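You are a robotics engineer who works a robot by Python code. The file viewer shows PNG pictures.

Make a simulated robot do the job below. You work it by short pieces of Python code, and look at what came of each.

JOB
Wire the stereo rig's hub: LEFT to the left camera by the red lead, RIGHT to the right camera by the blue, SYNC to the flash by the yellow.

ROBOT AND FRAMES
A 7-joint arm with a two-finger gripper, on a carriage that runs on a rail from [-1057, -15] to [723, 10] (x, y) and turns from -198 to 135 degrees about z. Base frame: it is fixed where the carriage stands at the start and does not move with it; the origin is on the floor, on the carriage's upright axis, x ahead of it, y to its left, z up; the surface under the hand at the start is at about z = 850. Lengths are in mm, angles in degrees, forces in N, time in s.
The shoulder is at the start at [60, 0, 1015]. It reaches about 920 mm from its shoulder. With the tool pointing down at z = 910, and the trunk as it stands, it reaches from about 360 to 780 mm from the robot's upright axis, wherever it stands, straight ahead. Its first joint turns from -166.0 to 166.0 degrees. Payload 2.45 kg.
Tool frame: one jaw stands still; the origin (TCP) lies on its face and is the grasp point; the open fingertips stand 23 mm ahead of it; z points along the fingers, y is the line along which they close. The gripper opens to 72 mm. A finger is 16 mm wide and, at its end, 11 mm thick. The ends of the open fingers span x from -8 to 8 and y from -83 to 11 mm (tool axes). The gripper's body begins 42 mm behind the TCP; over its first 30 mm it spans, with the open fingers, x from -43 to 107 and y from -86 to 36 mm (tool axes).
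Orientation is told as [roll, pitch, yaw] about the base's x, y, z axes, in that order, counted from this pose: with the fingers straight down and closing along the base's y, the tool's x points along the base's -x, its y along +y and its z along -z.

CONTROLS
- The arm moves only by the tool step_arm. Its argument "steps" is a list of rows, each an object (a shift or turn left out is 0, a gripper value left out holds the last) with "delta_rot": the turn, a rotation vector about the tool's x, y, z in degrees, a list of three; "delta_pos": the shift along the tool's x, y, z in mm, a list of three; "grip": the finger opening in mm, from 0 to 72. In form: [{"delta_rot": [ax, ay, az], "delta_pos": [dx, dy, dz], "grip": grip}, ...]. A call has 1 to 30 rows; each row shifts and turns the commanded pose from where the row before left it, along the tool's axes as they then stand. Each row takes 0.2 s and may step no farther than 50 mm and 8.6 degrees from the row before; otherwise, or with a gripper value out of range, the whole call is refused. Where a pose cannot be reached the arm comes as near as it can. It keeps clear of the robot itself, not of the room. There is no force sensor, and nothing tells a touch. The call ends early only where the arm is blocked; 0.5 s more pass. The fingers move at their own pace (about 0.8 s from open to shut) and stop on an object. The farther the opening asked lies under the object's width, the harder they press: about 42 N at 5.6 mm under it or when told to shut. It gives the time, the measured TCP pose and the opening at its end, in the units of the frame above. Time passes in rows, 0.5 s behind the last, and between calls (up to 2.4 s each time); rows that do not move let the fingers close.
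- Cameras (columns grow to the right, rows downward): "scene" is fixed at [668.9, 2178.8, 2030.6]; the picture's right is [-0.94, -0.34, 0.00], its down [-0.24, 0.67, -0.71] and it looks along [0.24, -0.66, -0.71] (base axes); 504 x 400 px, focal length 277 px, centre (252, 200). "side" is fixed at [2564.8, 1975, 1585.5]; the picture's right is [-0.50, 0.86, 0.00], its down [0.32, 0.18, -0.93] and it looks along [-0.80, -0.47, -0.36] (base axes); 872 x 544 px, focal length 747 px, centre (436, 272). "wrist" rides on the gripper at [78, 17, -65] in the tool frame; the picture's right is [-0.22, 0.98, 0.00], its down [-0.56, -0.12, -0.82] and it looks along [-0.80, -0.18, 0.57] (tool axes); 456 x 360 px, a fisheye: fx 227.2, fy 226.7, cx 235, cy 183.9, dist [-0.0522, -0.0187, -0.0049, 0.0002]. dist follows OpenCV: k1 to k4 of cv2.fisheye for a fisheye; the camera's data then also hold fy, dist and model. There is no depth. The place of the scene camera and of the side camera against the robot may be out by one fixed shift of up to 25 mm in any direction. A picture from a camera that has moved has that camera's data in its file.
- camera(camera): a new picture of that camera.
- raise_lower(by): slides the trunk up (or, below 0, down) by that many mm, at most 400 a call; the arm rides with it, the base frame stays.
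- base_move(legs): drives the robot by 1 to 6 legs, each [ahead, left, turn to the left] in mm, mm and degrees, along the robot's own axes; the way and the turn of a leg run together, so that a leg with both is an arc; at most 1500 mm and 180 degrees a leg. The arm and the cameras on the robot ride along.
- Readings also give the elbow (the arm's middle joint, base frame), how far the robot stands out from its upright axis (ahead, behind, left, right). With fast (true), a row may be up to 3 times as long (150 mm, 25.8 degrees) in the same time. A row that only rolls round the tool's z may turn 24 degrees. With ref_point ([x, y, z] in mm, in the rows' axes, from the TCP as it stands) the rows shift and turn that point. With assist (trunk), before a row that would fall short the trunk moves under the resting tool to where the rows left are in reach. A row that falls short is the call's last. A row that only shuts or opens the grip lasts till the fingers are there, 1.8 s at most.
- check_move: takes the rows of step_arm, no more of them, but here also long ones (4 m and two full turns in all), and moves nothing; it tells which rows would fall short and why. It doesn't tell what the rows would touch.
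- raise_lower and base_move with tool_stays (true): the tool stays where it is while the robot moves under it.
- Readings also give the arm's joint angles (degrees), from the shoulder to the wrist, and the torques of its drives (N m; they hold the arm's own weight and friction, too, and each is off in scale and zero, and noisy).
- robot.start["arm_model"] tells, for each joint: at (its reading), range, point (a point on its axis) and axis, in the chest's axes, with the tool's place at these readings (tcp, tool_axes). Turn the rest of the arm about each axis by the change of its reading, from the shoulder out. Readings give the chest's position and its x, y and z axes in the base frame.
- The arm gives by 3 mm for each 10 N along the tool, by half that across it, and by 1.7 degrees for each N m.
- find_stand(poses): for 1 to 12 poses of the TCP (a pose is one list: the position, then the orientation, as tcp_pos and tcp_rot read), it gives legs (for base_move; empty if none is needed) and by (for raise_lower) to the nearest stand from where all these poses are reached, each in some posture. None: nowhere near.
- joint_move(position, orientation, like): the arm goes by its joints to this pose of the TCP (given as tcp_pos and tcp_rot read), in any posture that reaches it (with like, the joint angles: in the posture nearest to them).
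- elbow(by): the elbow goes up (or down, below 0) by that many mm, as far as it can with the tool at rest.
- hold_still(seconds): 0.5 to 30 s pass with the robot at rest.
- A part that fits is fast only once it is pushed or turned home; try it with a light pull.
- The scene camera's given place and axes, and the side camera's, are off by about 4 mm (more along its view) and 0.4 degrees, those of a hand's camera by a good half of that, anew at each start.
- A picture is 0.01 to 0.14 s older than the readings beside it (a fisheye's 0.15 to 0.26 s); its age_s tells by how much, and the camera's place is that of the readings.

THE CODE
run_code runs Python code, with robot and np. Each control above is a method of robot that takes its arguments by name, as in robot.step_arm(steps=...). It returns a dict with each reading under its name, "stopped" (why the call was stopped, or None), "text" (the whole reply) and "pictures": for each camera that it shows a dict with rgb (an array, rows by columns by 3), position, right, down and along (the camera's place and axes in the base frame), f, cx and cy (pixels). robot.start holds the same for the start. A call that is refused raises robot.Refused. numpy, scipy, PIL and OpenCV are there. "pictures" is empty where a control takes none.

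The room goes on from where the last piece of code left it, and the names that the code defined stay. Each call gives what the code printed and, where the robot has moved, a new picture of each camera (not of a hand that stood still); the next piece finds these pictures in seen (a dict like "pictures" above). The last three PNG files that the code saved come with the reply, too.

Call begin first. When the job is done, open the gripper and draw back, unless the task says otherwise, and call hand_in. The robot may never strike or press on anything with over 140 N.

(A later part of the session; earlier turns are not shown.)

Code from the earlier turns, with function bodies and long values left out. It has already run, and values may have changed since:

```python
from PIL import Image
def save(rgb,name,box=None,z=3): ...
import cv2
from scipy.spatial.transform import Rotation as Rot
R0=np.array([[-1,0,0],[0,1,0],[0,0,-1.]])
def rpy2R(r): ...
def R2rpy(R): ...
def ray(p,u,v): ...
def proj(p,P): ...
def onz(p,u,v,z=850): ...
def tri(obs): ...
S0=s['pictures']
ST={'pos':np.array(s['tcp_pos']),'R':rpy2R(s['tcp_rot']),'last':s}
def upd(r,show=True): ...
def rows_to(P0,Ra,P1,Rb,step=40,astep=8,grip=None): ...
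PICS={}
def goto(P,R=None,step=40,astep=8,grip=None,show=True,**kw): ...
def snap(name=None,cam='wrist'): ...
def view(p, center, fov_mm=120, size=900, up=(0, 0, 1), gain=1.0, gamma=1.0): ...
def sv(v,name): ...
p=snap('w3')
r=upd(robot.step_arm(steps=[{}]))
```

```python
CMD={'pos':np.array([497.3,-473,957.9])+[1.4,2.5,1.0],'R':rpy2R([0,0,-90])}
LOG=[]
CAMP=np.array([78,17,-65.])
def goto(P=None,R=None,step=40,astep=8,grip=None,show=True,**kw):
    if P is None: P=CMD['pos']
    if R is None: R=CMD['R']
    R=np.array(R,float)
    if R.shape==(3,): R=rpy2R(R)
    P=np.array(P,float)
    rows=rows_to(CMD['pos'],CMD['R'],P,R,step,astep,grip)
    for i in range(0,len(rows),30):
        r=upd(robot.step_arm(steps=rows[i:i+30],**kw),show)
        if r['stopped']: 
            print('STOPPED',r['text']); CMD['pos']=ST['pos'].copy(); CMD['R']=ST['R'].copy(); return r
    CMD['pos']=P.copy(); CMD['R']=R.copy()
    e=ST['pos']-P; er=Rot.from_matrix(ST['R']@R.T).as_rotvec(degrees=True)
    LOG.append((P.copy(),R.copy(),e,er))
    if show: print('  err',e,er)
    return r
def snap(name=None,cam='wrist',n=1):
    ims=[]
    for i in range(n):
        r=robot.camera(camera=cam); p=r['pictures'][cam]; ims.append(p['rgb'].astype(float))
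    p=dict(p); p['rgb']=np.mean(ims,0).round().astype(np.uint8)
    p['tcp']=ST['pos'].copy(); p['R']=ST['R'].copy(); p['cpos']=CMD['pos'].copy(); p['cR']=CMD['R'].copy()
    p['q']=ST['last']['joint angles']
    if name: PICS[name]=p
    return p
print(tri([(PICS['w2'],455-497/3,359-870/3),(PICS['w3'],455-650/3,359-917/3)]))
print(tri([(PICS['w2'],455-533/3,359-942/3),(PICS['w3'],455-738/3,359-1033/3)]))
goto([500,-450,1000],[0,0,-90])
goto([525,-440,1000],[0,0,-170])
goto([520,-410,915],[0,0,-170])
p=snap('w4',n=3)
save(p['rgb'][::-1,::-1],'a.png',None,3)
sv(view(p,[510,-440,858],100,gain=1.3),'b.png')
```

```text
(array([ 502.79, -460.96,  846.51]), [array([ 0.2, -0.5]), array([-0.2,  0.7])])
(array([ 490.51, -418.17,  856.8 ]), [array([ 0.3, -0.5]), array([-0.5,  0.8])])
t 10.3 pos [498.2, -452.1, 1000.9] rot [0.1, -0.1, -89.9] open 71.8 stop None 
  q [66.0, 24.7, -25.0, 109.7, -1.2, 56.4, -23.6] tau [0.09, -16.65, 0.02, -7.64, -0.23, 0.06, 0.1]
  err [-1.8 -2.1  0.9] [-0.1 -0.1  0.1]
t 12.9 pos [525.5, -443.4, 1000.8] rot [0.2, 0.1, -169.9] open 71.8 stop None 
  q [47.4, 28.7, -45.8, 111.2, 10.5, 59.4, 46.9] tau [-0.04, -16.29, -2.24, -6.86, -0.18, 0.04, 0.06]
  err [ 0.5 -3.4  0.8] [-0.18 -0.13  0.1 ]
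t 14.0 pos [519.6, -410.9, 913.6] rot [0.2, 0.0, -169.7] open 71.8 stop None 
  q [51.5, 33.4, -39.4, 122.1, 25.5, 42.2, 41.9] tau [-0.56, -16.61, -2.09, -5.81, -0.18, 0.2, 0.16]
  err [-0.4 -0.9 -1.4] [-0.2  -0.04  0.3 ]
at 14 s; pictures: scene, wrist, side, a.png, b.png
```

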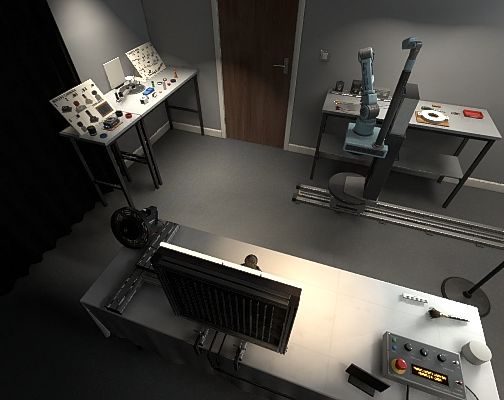

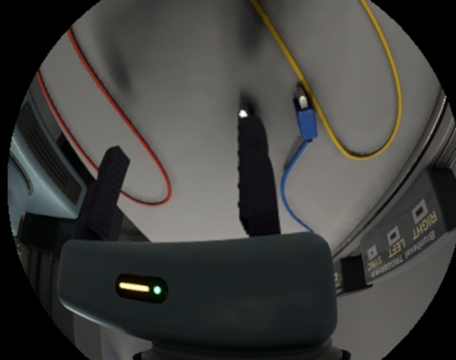

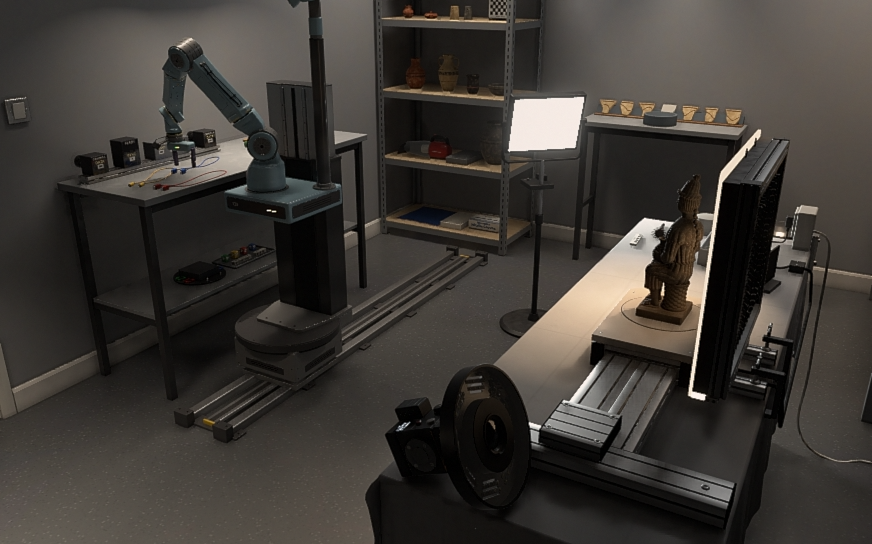

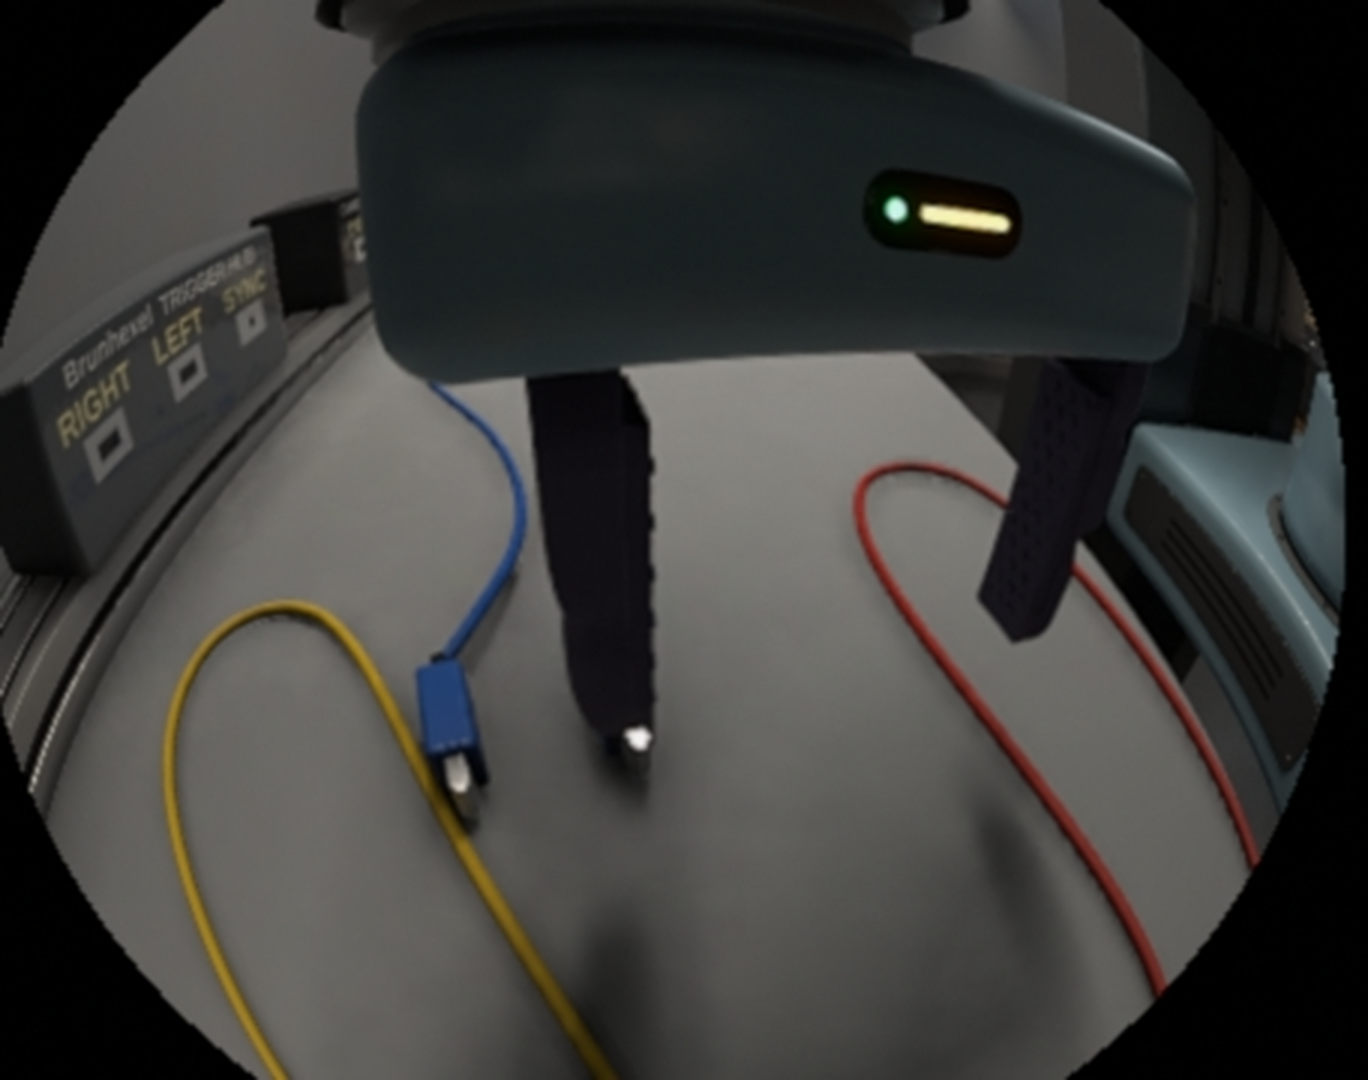

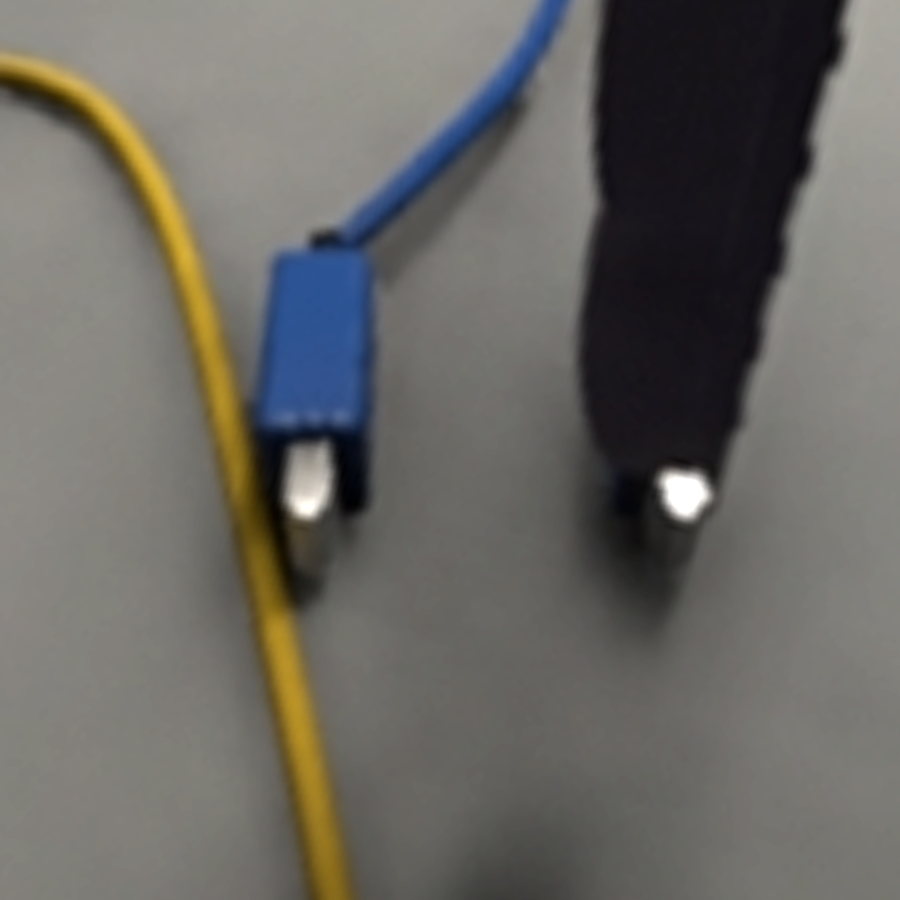

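```python
goto([520,-410,960],[0,0,-170])
goto([755,-455,960],[0,0,-170])
goto([755,-455,905],[0,0,-170])
p=snap('w5',n=3)
save(p['rgb'][::-1,::-1],'a.png',None,2)
sv(view(p,[735,-415,856],110,gain=1.3),'b.png')
goto([745,-330,905],[0,0,-170])
p=snap('w6',n=3)
sv(view(p,[715,-295,858],110,gain=1.3),'c.png')
```

```text
t 14.8 pos [518.9, -412.7, 960.9] rot [0.2, 0.0, -169.7] open 71.8 stop None 
  q [47.4, 28.9, -44.5, 119.7, 17.1, 49.7, 45.3] tau [-0.62, -15.97, -2.04, -5.61, -0.2, 0.09, 0.12]
  err [-1.1 -2.7  0.9] [-0.2  -0.04  0.3 ]
t 17.0 pos [754.3, -454.1, 960.1] rot [0.3, 0.1, -169.7] open 71.8 stop None 
  q [30.6, 43.1, -42.3, 93.5, 15.4, 66.2, 67.3] tau [0.03, -21.65, -2.71, -6.38, -0.04, 0.08, 0.1]
  err [-0.7  0.9  0.1] [-0.28 -0.15  0.3 ]
t 17.9 pos [756.6, -454.3, 904.6] rot [0.3, 0.1, -169.7] open 71.8 stop None 
  q [31.9, 47.5, -39.6, 95.9, 21.8, 58.9, 66.5] tau [-0.6, -22.26, -3.25, -6.17, -0.07, 0.1, 0.11]
  err [ 1.6  0.7 -0.4] [-0.28 -0.15  0.3 ]
t 19.1 pos [744.2, -332.9, 906.0] rot [0.4, 0.1, -169.8] open 71.8 stop None 
  q [19.2, 36.7, -40.8, 118.7, 27.5, 44.4, 71.8] tau [0.42, -17.34, -2.32, -5.5, -0.24, 0.19, 0.12]
  err [-0.8 -2.9  1. ] [-0.38 -0.17  0.2 ]
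at 19 s; pictures: scene, wrist, side, a.png, b.png, c.png
```

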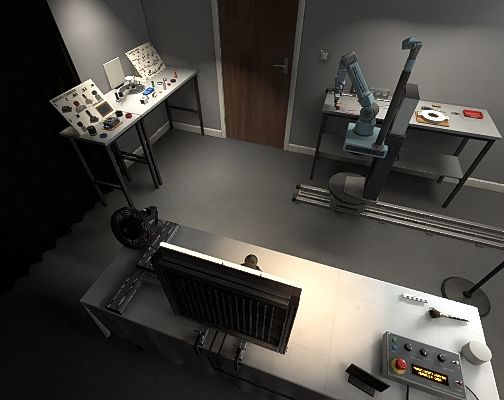

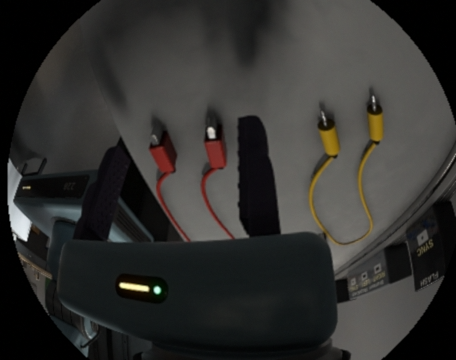

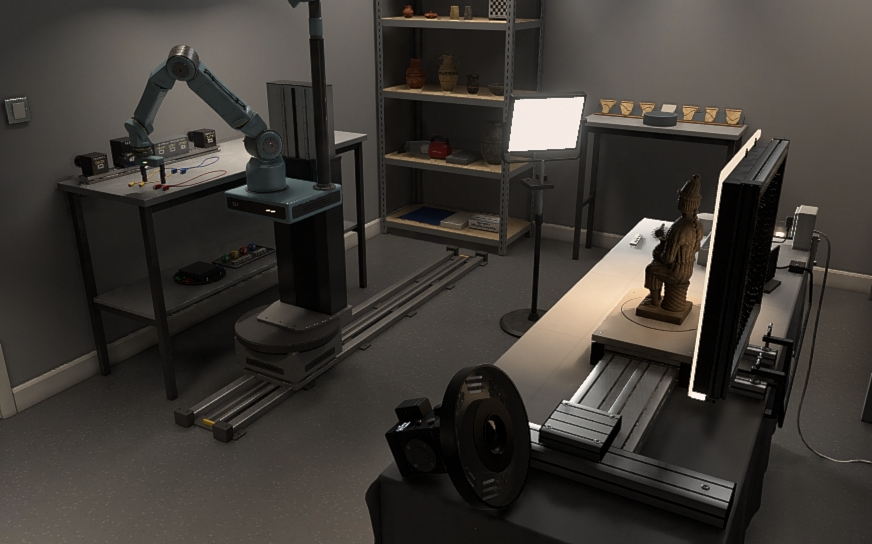

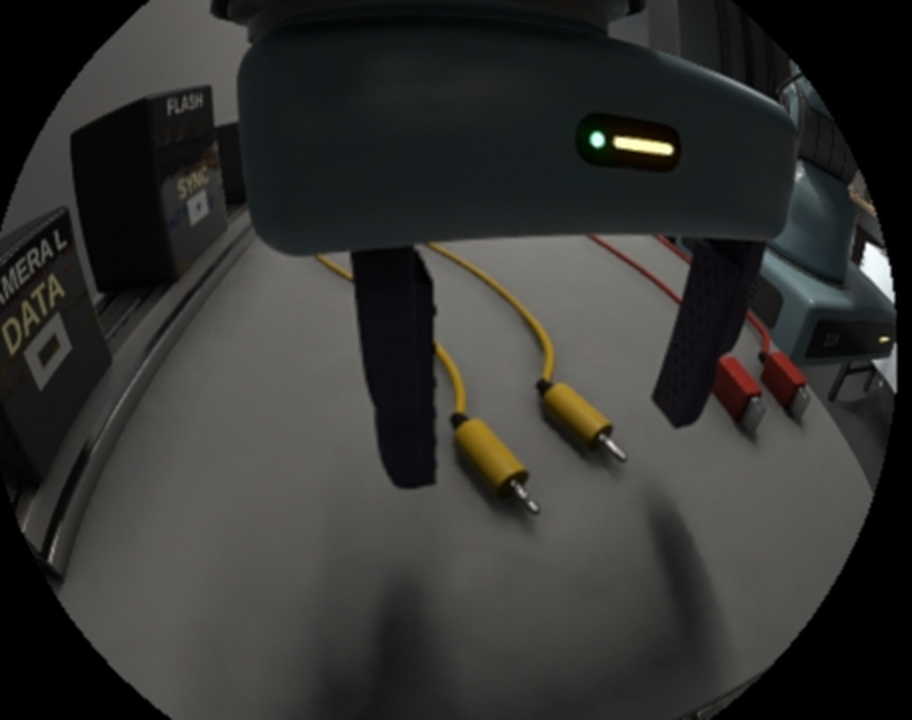

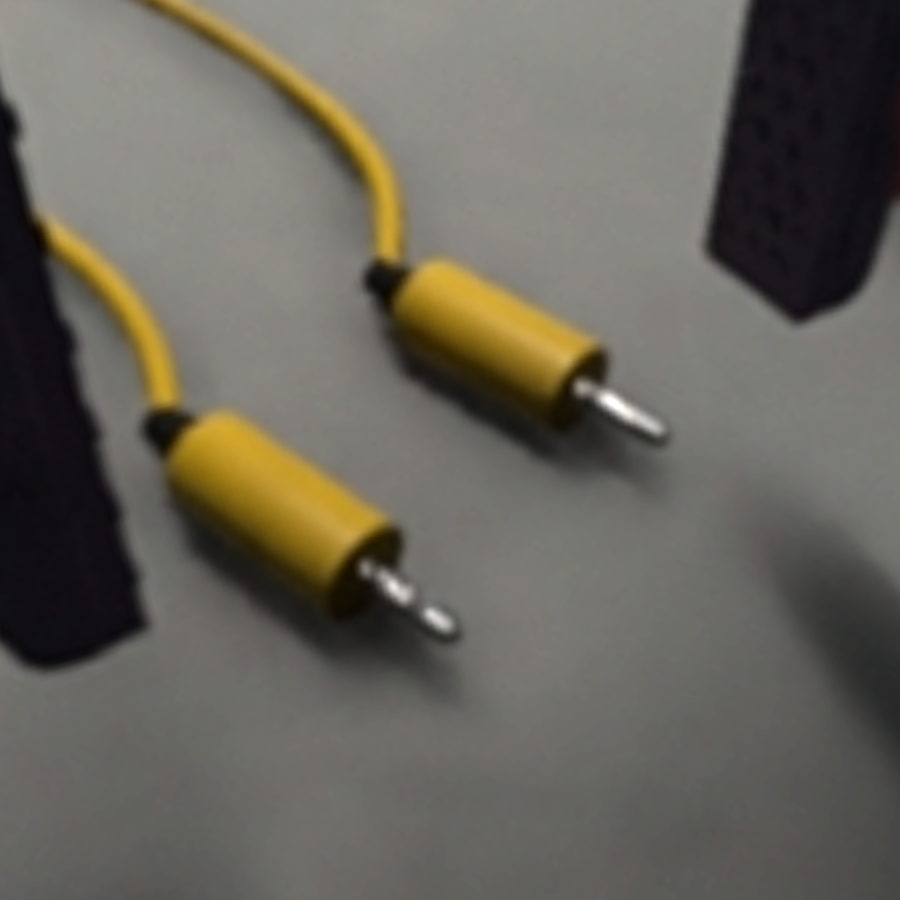

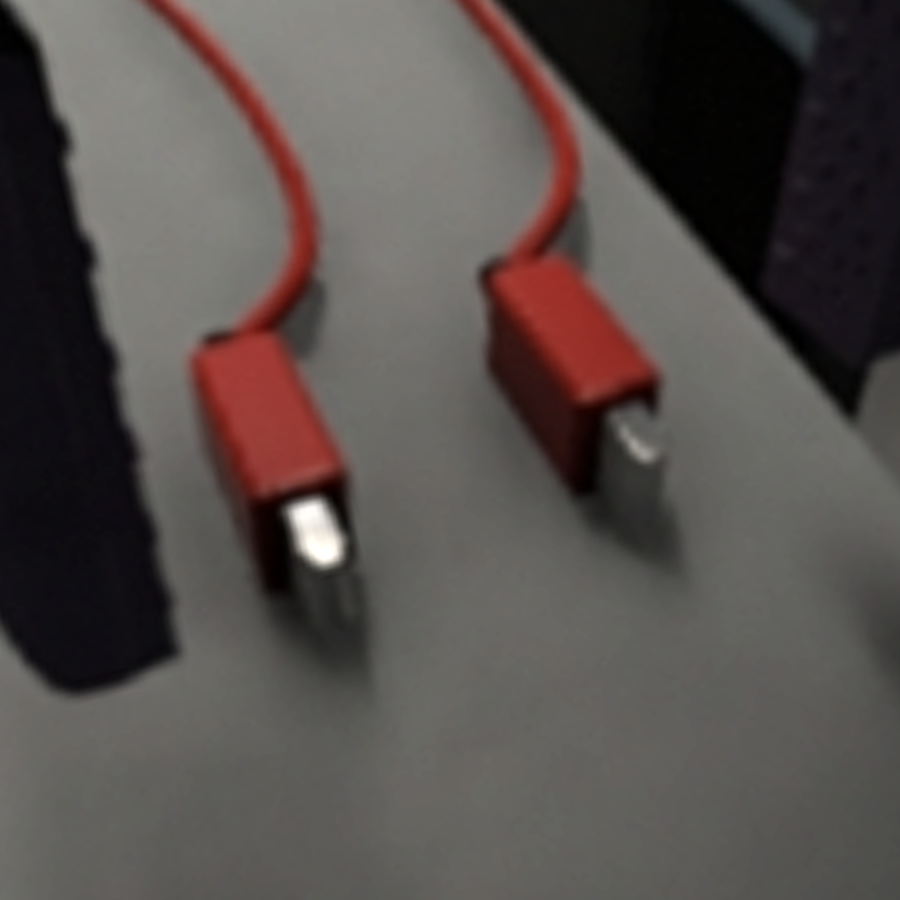

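```python
def Rt(yaw,tilt=0,roll=0):
    # plug (tool -x when tilt=0) heading = yaw (deg, base), tilt: fingers lean toward heading; roll about heading axis
    return Rot.from_euler('z',yaw,degrees=True).as_matrix()@Rot.from_euler('x',roll,degrees=True).as_matrix()@Rot.from_euler('y',-tilt,degrees=True).as_matrix()@R0
print(Rt(-90,15))
goto([745,-400,980],Rt(-170))
goto([780,-440,980],Rt(-90,15))
out=[]
for i,(x,z) in enumerate([(785,935),(640,935)]):
    goto([x,-505,z+20],Rt(-90,15),show=False)
    goto([x,-505,z],Rt(-90,15))
    p=snap('s%d'%i,n=3)
    out.append(p)
save(out[0]['rgb'][::-1,::-1],'a.png',None,3)
save(out[1]['rgb'][::-1,::-1],'b.png',None,3)
```

```text
[[-0.    1.    0.  ]
 [ 0.97  0.   -0.26]
 [-0.26  0.   -0.97]]
t 20.1 pos [745.8, -399.4, 980.4] rot [0.2, 0.1, -169.7] open 71.8 stop None 
  q [23.5, 35.8, -44.9, 103.6, 14.0, 62.6, 70.5] tau [0.01, -18.5, -3.08, -6.8, -0.05, 0.03, 0.07]
  err [0.8 0.6 0.4] [-0.18 -0.13  0.3 ]
t 22.8 pos [780.1, -440.0, 981.5] rot [-0.2, -15.1, -89.4] open 71.8 stop None 
  q [32.6, 33.3, -26.6, 100.7, -2.0, 42.8, 17.6] tau [-0.38, -19.84, -1.9, -6.69, -0.3, -0.31, 0.11]
  err [0.1 0.  1.5] [-0.1   0.19  0.55]
t 24.4 pos [783.9, -507.4, 936.5] rot [-0.1, -15.0, -89.5] open 71.8 stop None 
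  q [40.3, 43.2, -23.2, 89.8, 1.0, 43.2, 13.2] tau [-0.8, -23.17, -1.89, -6.75, -0.31, -0.37, 0.13]
  err [-1.1 -2.4  1.5] [-0.    0.1   0.47]
t 26.2 pos [639.1, -507.3, 937.8] rot [-0.2, -15.0, -89.6] open 71.8 stop None 
  q [54.8, 34.9, -19.7, 105.4, 4.9, 31.9, 0.6] tau [-0.16, -20.51, -0.67, -6.87, -0.32, -0.25, 0.1]
  err [-0.9 -2.3  2.8] [-0.    0.19  0.35]
at 26 s; pictures: scene, wrist, side, a.png, b.png
```

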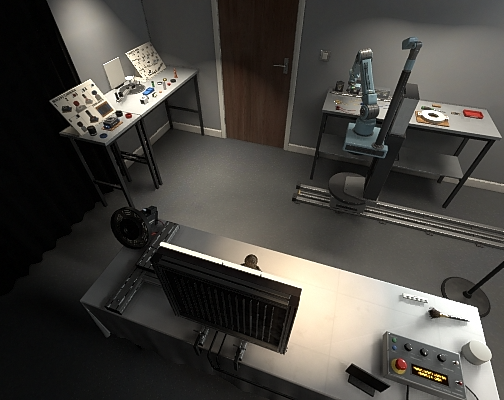

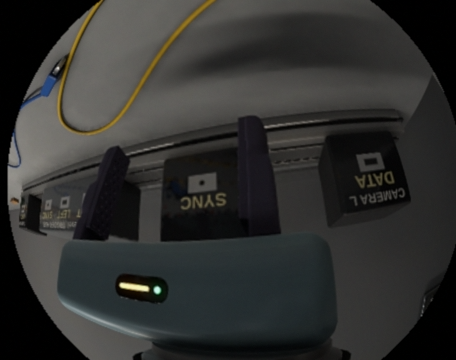

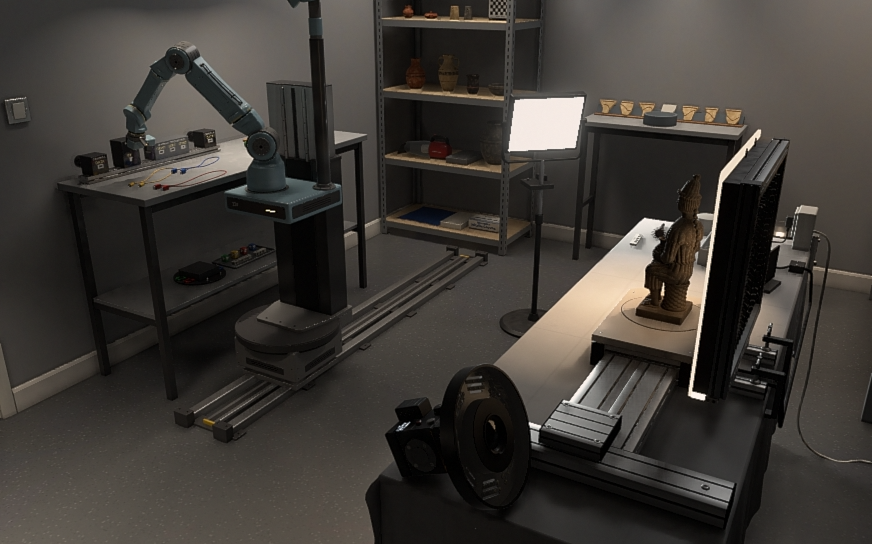

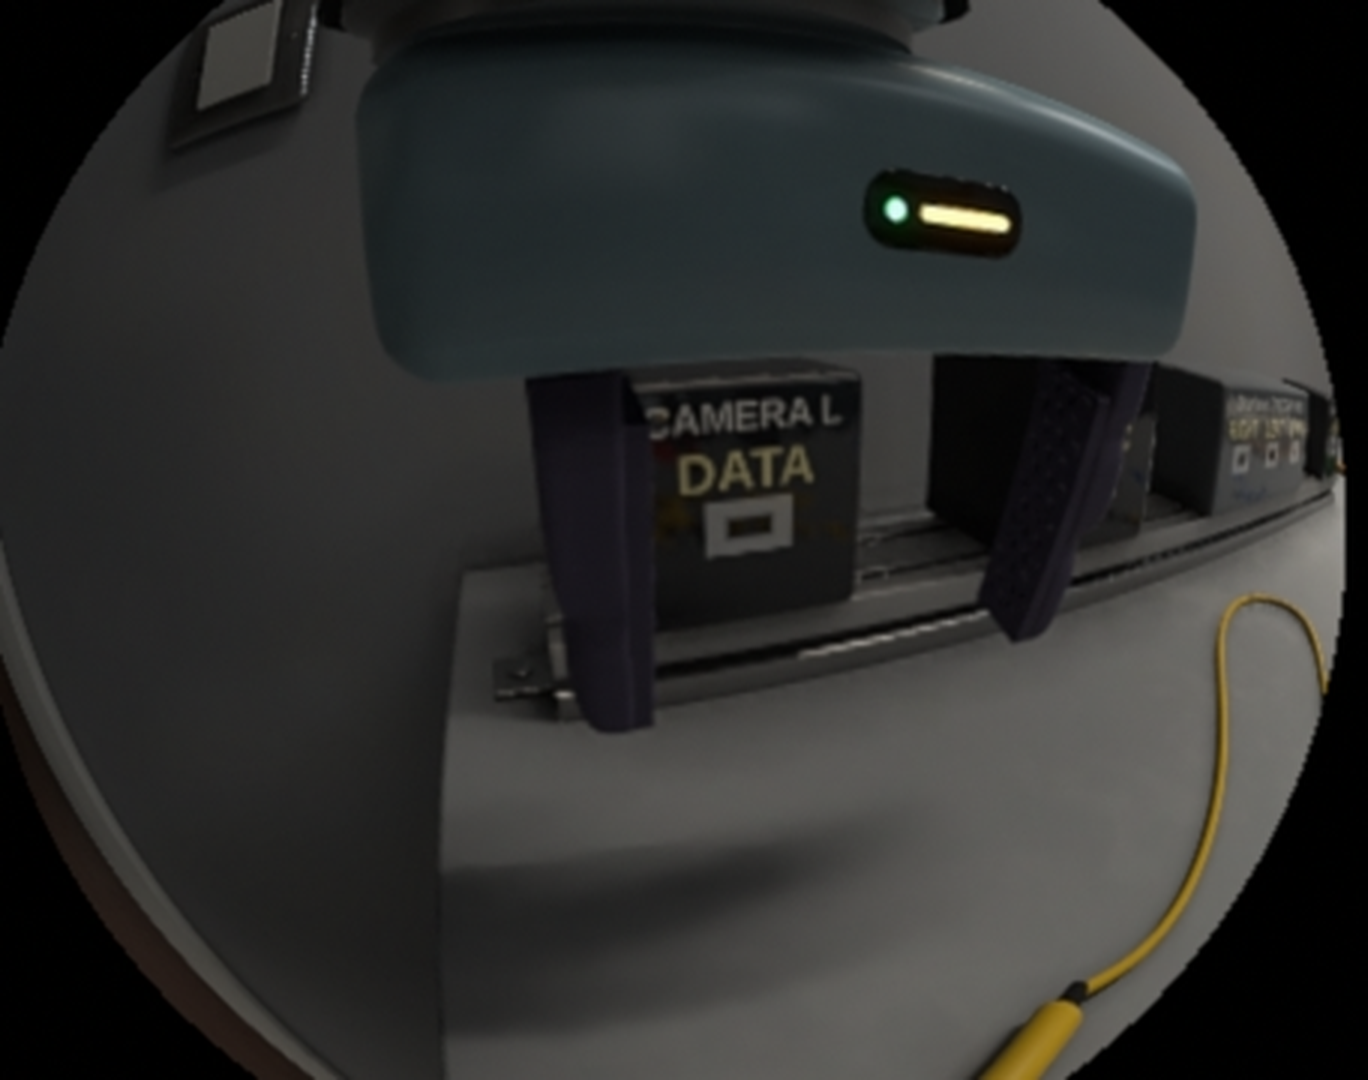

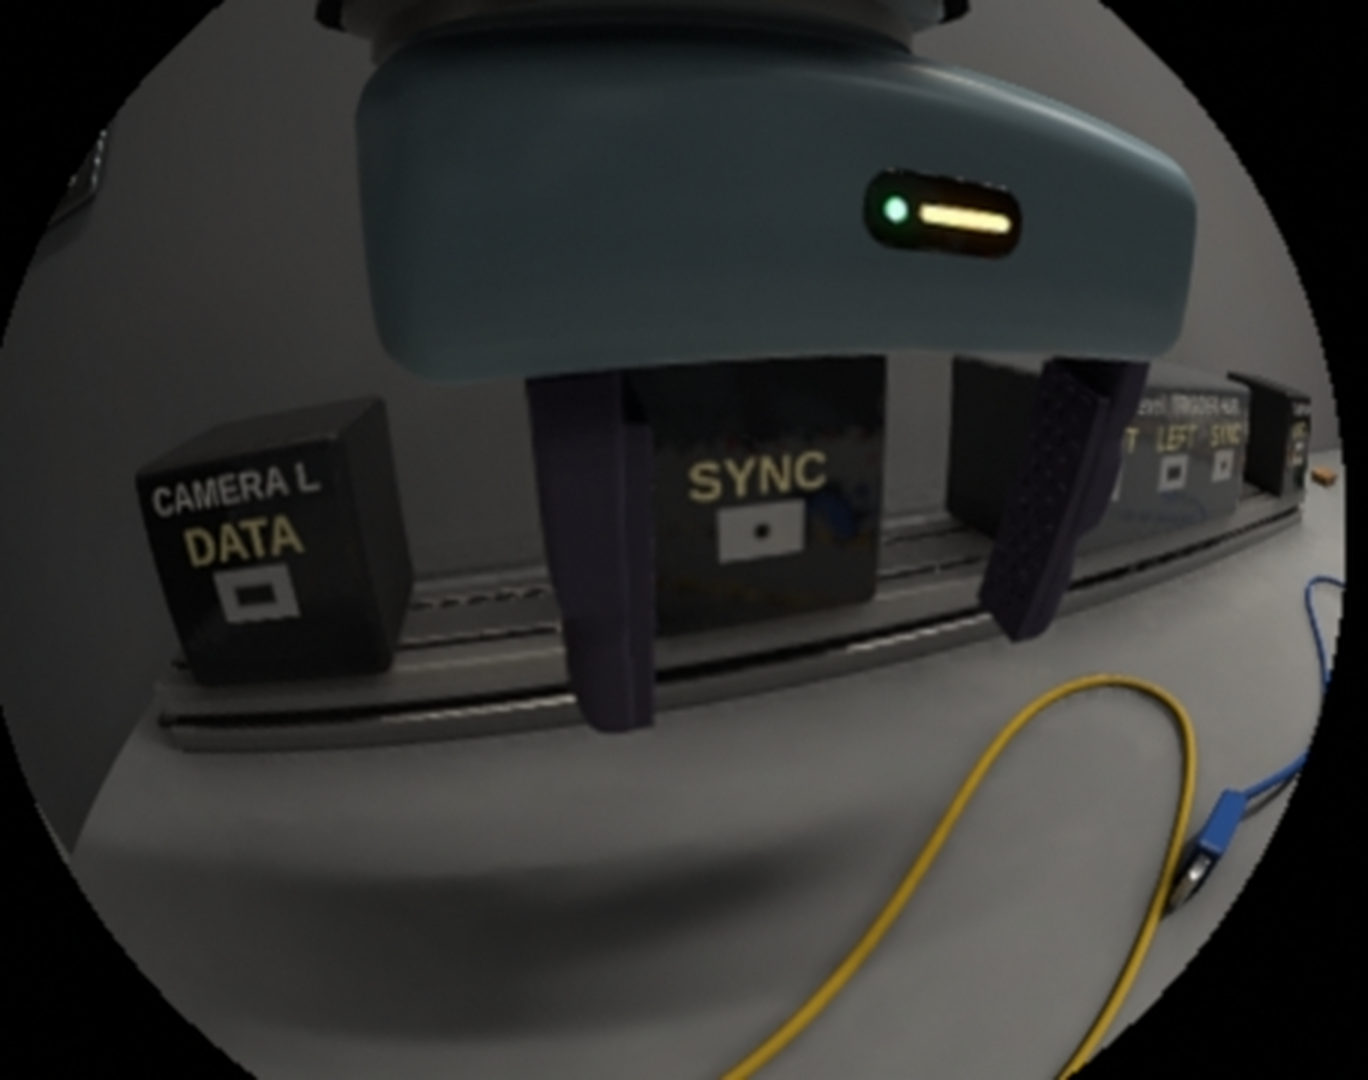

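```python
out=[]
for i,(x,z) in enumerate([(560,935),(480,935),(425,935),(365,935),(285,935),(210,935)]):
    goto([x,-505,z],Rt(-90,15))
    p=snap('s%d'%(i+2),n=3)
    out.append(p)
save(out[2]['rgb'][::-1,::-1],'a.png',None,3)
save(out[5]['rgb'][::-1,::-1],'b.png',None,3)
```

```text
t 27.0 pos [558.8, -505.4, 938.4] rot [-0.2, -15.0, -89.5] open 71.8 stop None 
  q [65.9, 31.9, -16.2, 110.6, 6.7, 28.2, -8.4] tau [-0.37, -19.6, -1.08, -6.8, -0.34, -0.23, 0.14]
  err [-1.2 -0.4  3.4] [-0.    0.19  0.45]
t 27.8 pos [480.3, -506.4, 935.8] rot [-0.2, -15.0, -89.5] open 71.8 stop None 
  q [78.3, 30.7, -12.2, 112.4, 8.2, 26.7, -18.5] tau [0.45, -18.83, -0.47, -6.8, -0.25, -0.23, 0.12]
  err [ 0.3 -1.4  0.8] [-0.    0.19  0.45]
t 28.6 pos [424.9, -507.8, 935.3] rot [-0.2, -15.0, -89.5] open 71.8 stop None 
  q [87.2, 30.8, -9.4, 112.0, 8.8, 26.9, -25.8] tau [-0.36, -20.0, -0.16, -6.27, -0.15, -0.48, 0.09]
  err [-0.1 -2.8  0.3] [-0.    0.19  0.45]
t 29.4 pos [365.8, -508.7, 937.2] rot [-0.2, -15.0, -89.5] open 71.8 stop None 
  q [96.2, 31.6, -6.9, 109.9, 8.9, 28.8, -33.6] tau [0.06, -19.44, 0.12, -6.48, -0.19, -0.43, 0.06]
  err [ 0.8 -3.7  2.2] [-0.    0.19  0.45]
t 30.2 pos [285.8, -508.1, 933.0] rot [-0.2, -15.0, -89.5] open 71.8 stop None 
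  q [107.5, 34.1, -4.2, 105.3, 8.7, 32.0, -43.7] tau [-0.53, -20.62, 0.29, -7.24, -0.02, -0.35, 0.1]
  err [ 0.8 -3.1 -2. ] [-0.    0.19  0.45]
t 31.0 pos [209.3, -508.0, 934.9] rot [-0.2, -15.0, -89.5] open 71.8 stop None 
  q [117.3, 37.4, -1.3, 98.0, 5.4, 37.5, -50.5] tau [-0.34, -21.44, 0.92, -7.94, 0.02, -0.44, 0.07]
  err [-0.7 -3.  -0.1] [-0.    0.19  0.45]
at 31 s; pictures: scene, wrist, side, a.png, b.png
```

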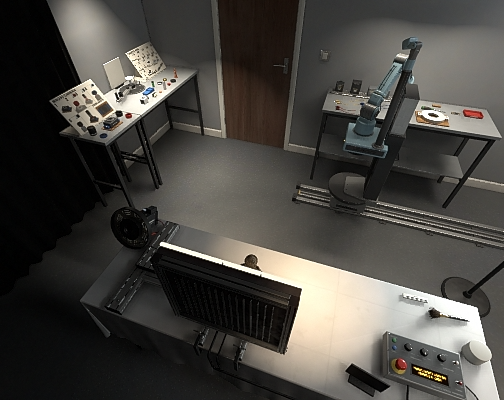

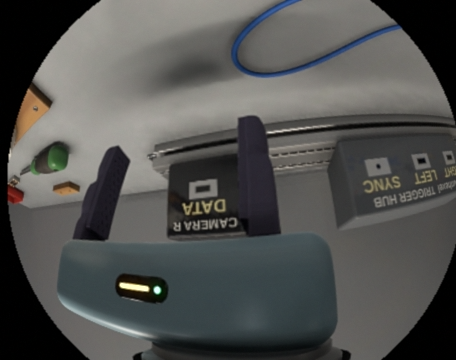

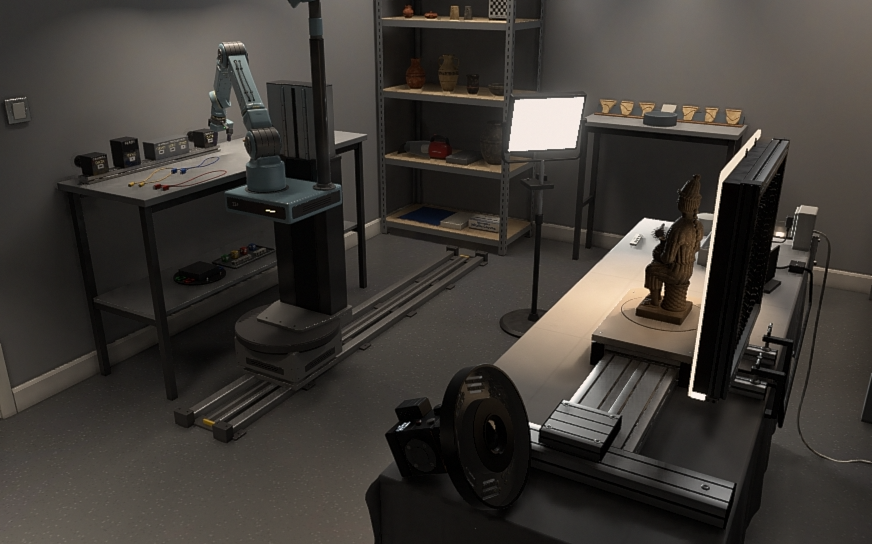

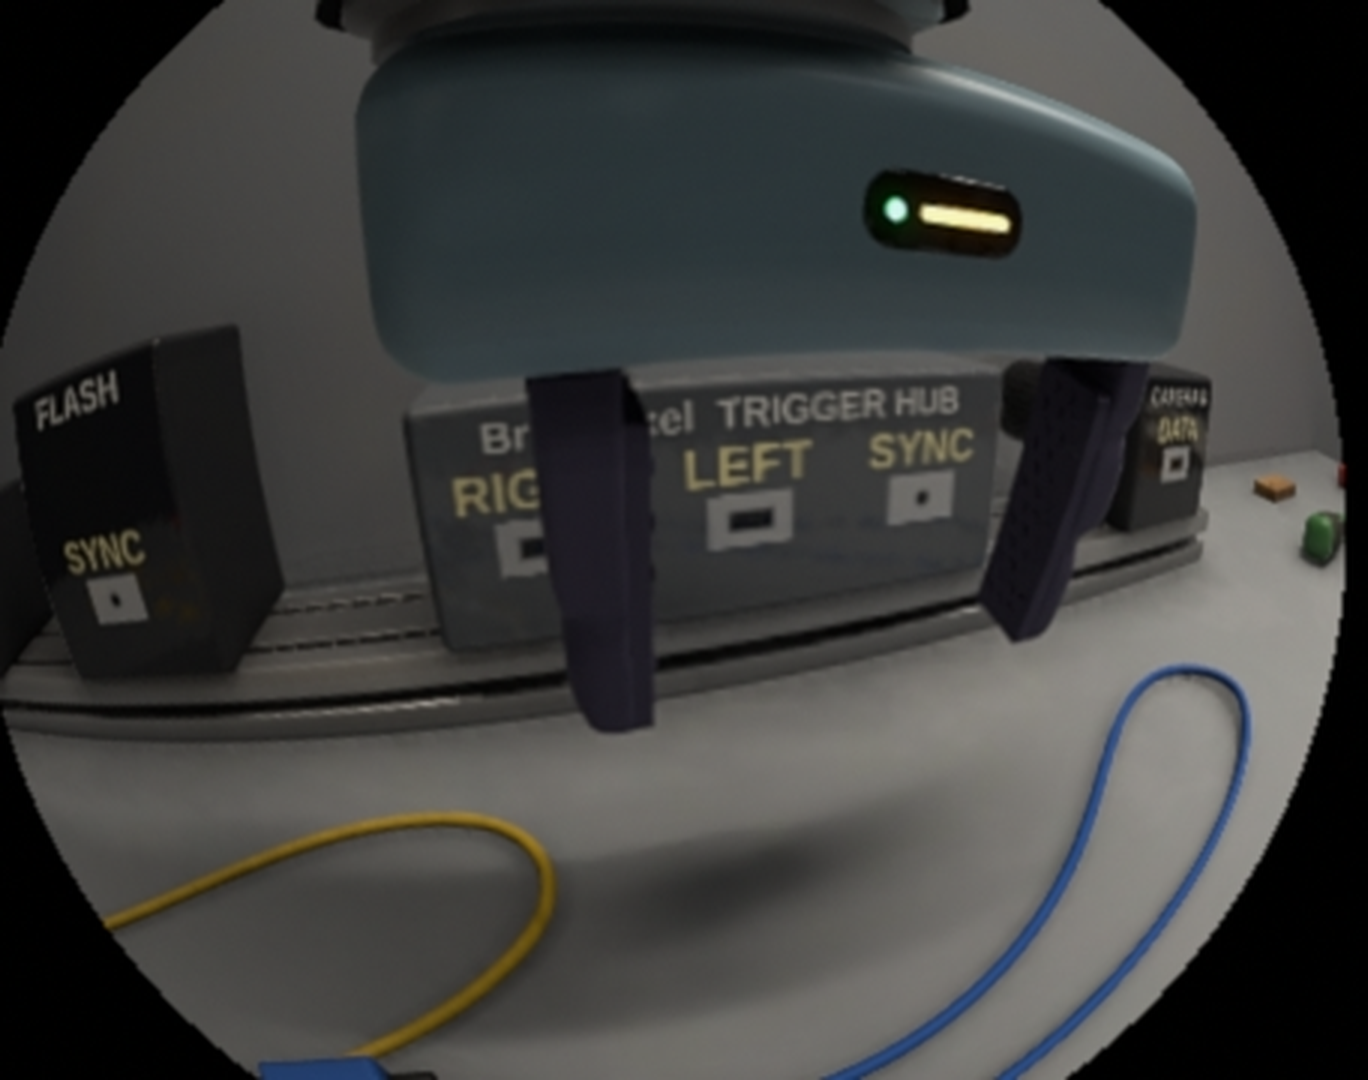

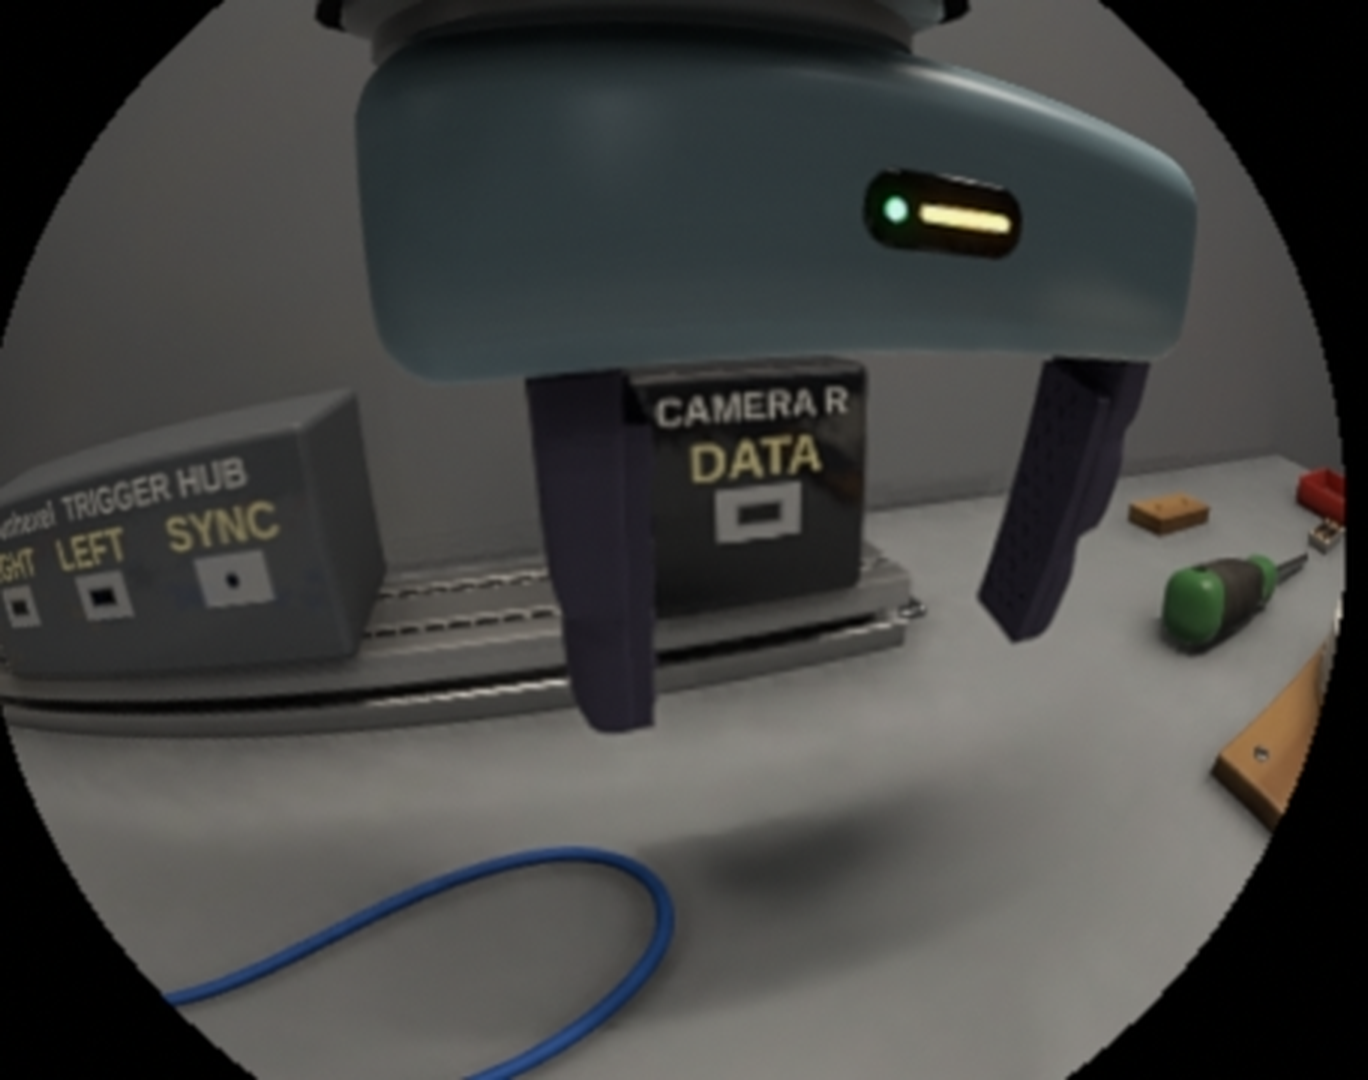

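```python
def rp(u,v,z=3): return (455-((u+0.5)/z-0.5), 359-((v+0.5)/z-0.5))
P=PICS
obs={'camL':[('s0',749,525),('s1',255,595),('w2',116,624),('w3',42,552)],
'flash':[('s1',762,531),('s4',116,599),('w2',310,605),('w3',310,499)],
'RIGHT':[('w3',738,445),('w4',108,448),('s7',19,607)],
'LEFT':[('s4',751,519),('w3',884,432),('w2',701,557),('s7',103,597),('w4',187,372)],
'SYNC':[('s4',921,497),('w3',1000,423),('w2',808,543),('s7',233,580),('w4',252,322)],
'camR':[('s7',758,513),('s4',1176,464),('w3',1182,415)]}
SOCK={}
for k,o in obs.items():
    X,res=tri([(P[n],*rp(u,v)) for n,u,v in o]); SOCK[k]=X; print(k,X,res)
def ortho(p,C,ex,ey,w,h,res=0.125,gain=1.0):
    W=int(round(w/res));H=int(round(h/res))
    uu,vv=np.meshgrid((np.arange(W)-(W-1)/2)*res,(np.arange(H)-(H-1)/2)*res)
    Pw=np.array(C,float)+uu[...,None]*np.array(ex,float)+vv[...,None]*np.array(ey,float)
    uv=proj(p,Pw).astype(np.float32)
    img=cv2.remap(p['rgb'],uv[...,0],uv[...,1],cv2.INTER_CUBIC)
    return np.clip(img*gain,0,255).astype(np.uint8)
tiles=[ortho(P[n],SOCK[k],[-1,0,0],[0,0,-1],50,40,gain=2.) for k,n in [('camL','s0'),('flash','s1'),('RIGHT','s3'),('LEFT','s4'),('SYNC','s5'),('camR','s7')]]
sv(np.vstack([np.hstack(tiles[:3]),np.hstack(tiles[3:])]),'a.png')
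sv(ortho(P['w2'],[560,SOCK['flash'][1],920],[-1,0,0],[0,0,-1],500,200,res=0.4,gain=1.7),'b.png')
```

```text
camL [ 742.74 -589.63  909.66] [array([0.9, 0.7]), array([-2.6,  2.5]), array([ 2.5, -1.5]), array([-2.4, -0.4])]
flash [ 593.09 -593.67  907.77] [array([0. , 1.3]), array([-0.7,  0.7]), array([ 2.6, -0.2]), array([-3.2, -1.8])]
RIGHT [ 444.3  -592.83  909.93] [array([ 1.2, -1.1]), array([-0.4,  1.2]), array([-0.3,  0.4])]
LEFT [ 380.99 -593.    909.15] [array([0.4, 0.7]), array([-1.2, -1.3]), array([3. , 1.3]), array([-1.4, -0. ]), array([-2.1,  0.8])]
SYNC [ 320.43 -592.97  909.19] [array([-0.7,  0.4]), array([-0.7, -1.5]), array([3.2, 1.8]), array([-1.7, -0.4]), array([-1.9,  0.8])]
camR [ 162.15 -594.18  910.02] [array([-0.1, -0.1]), array([-0.3,  0.8]), array([ 0.4, -0.4])]
at 31 s; pictures: a.png, b.png
```

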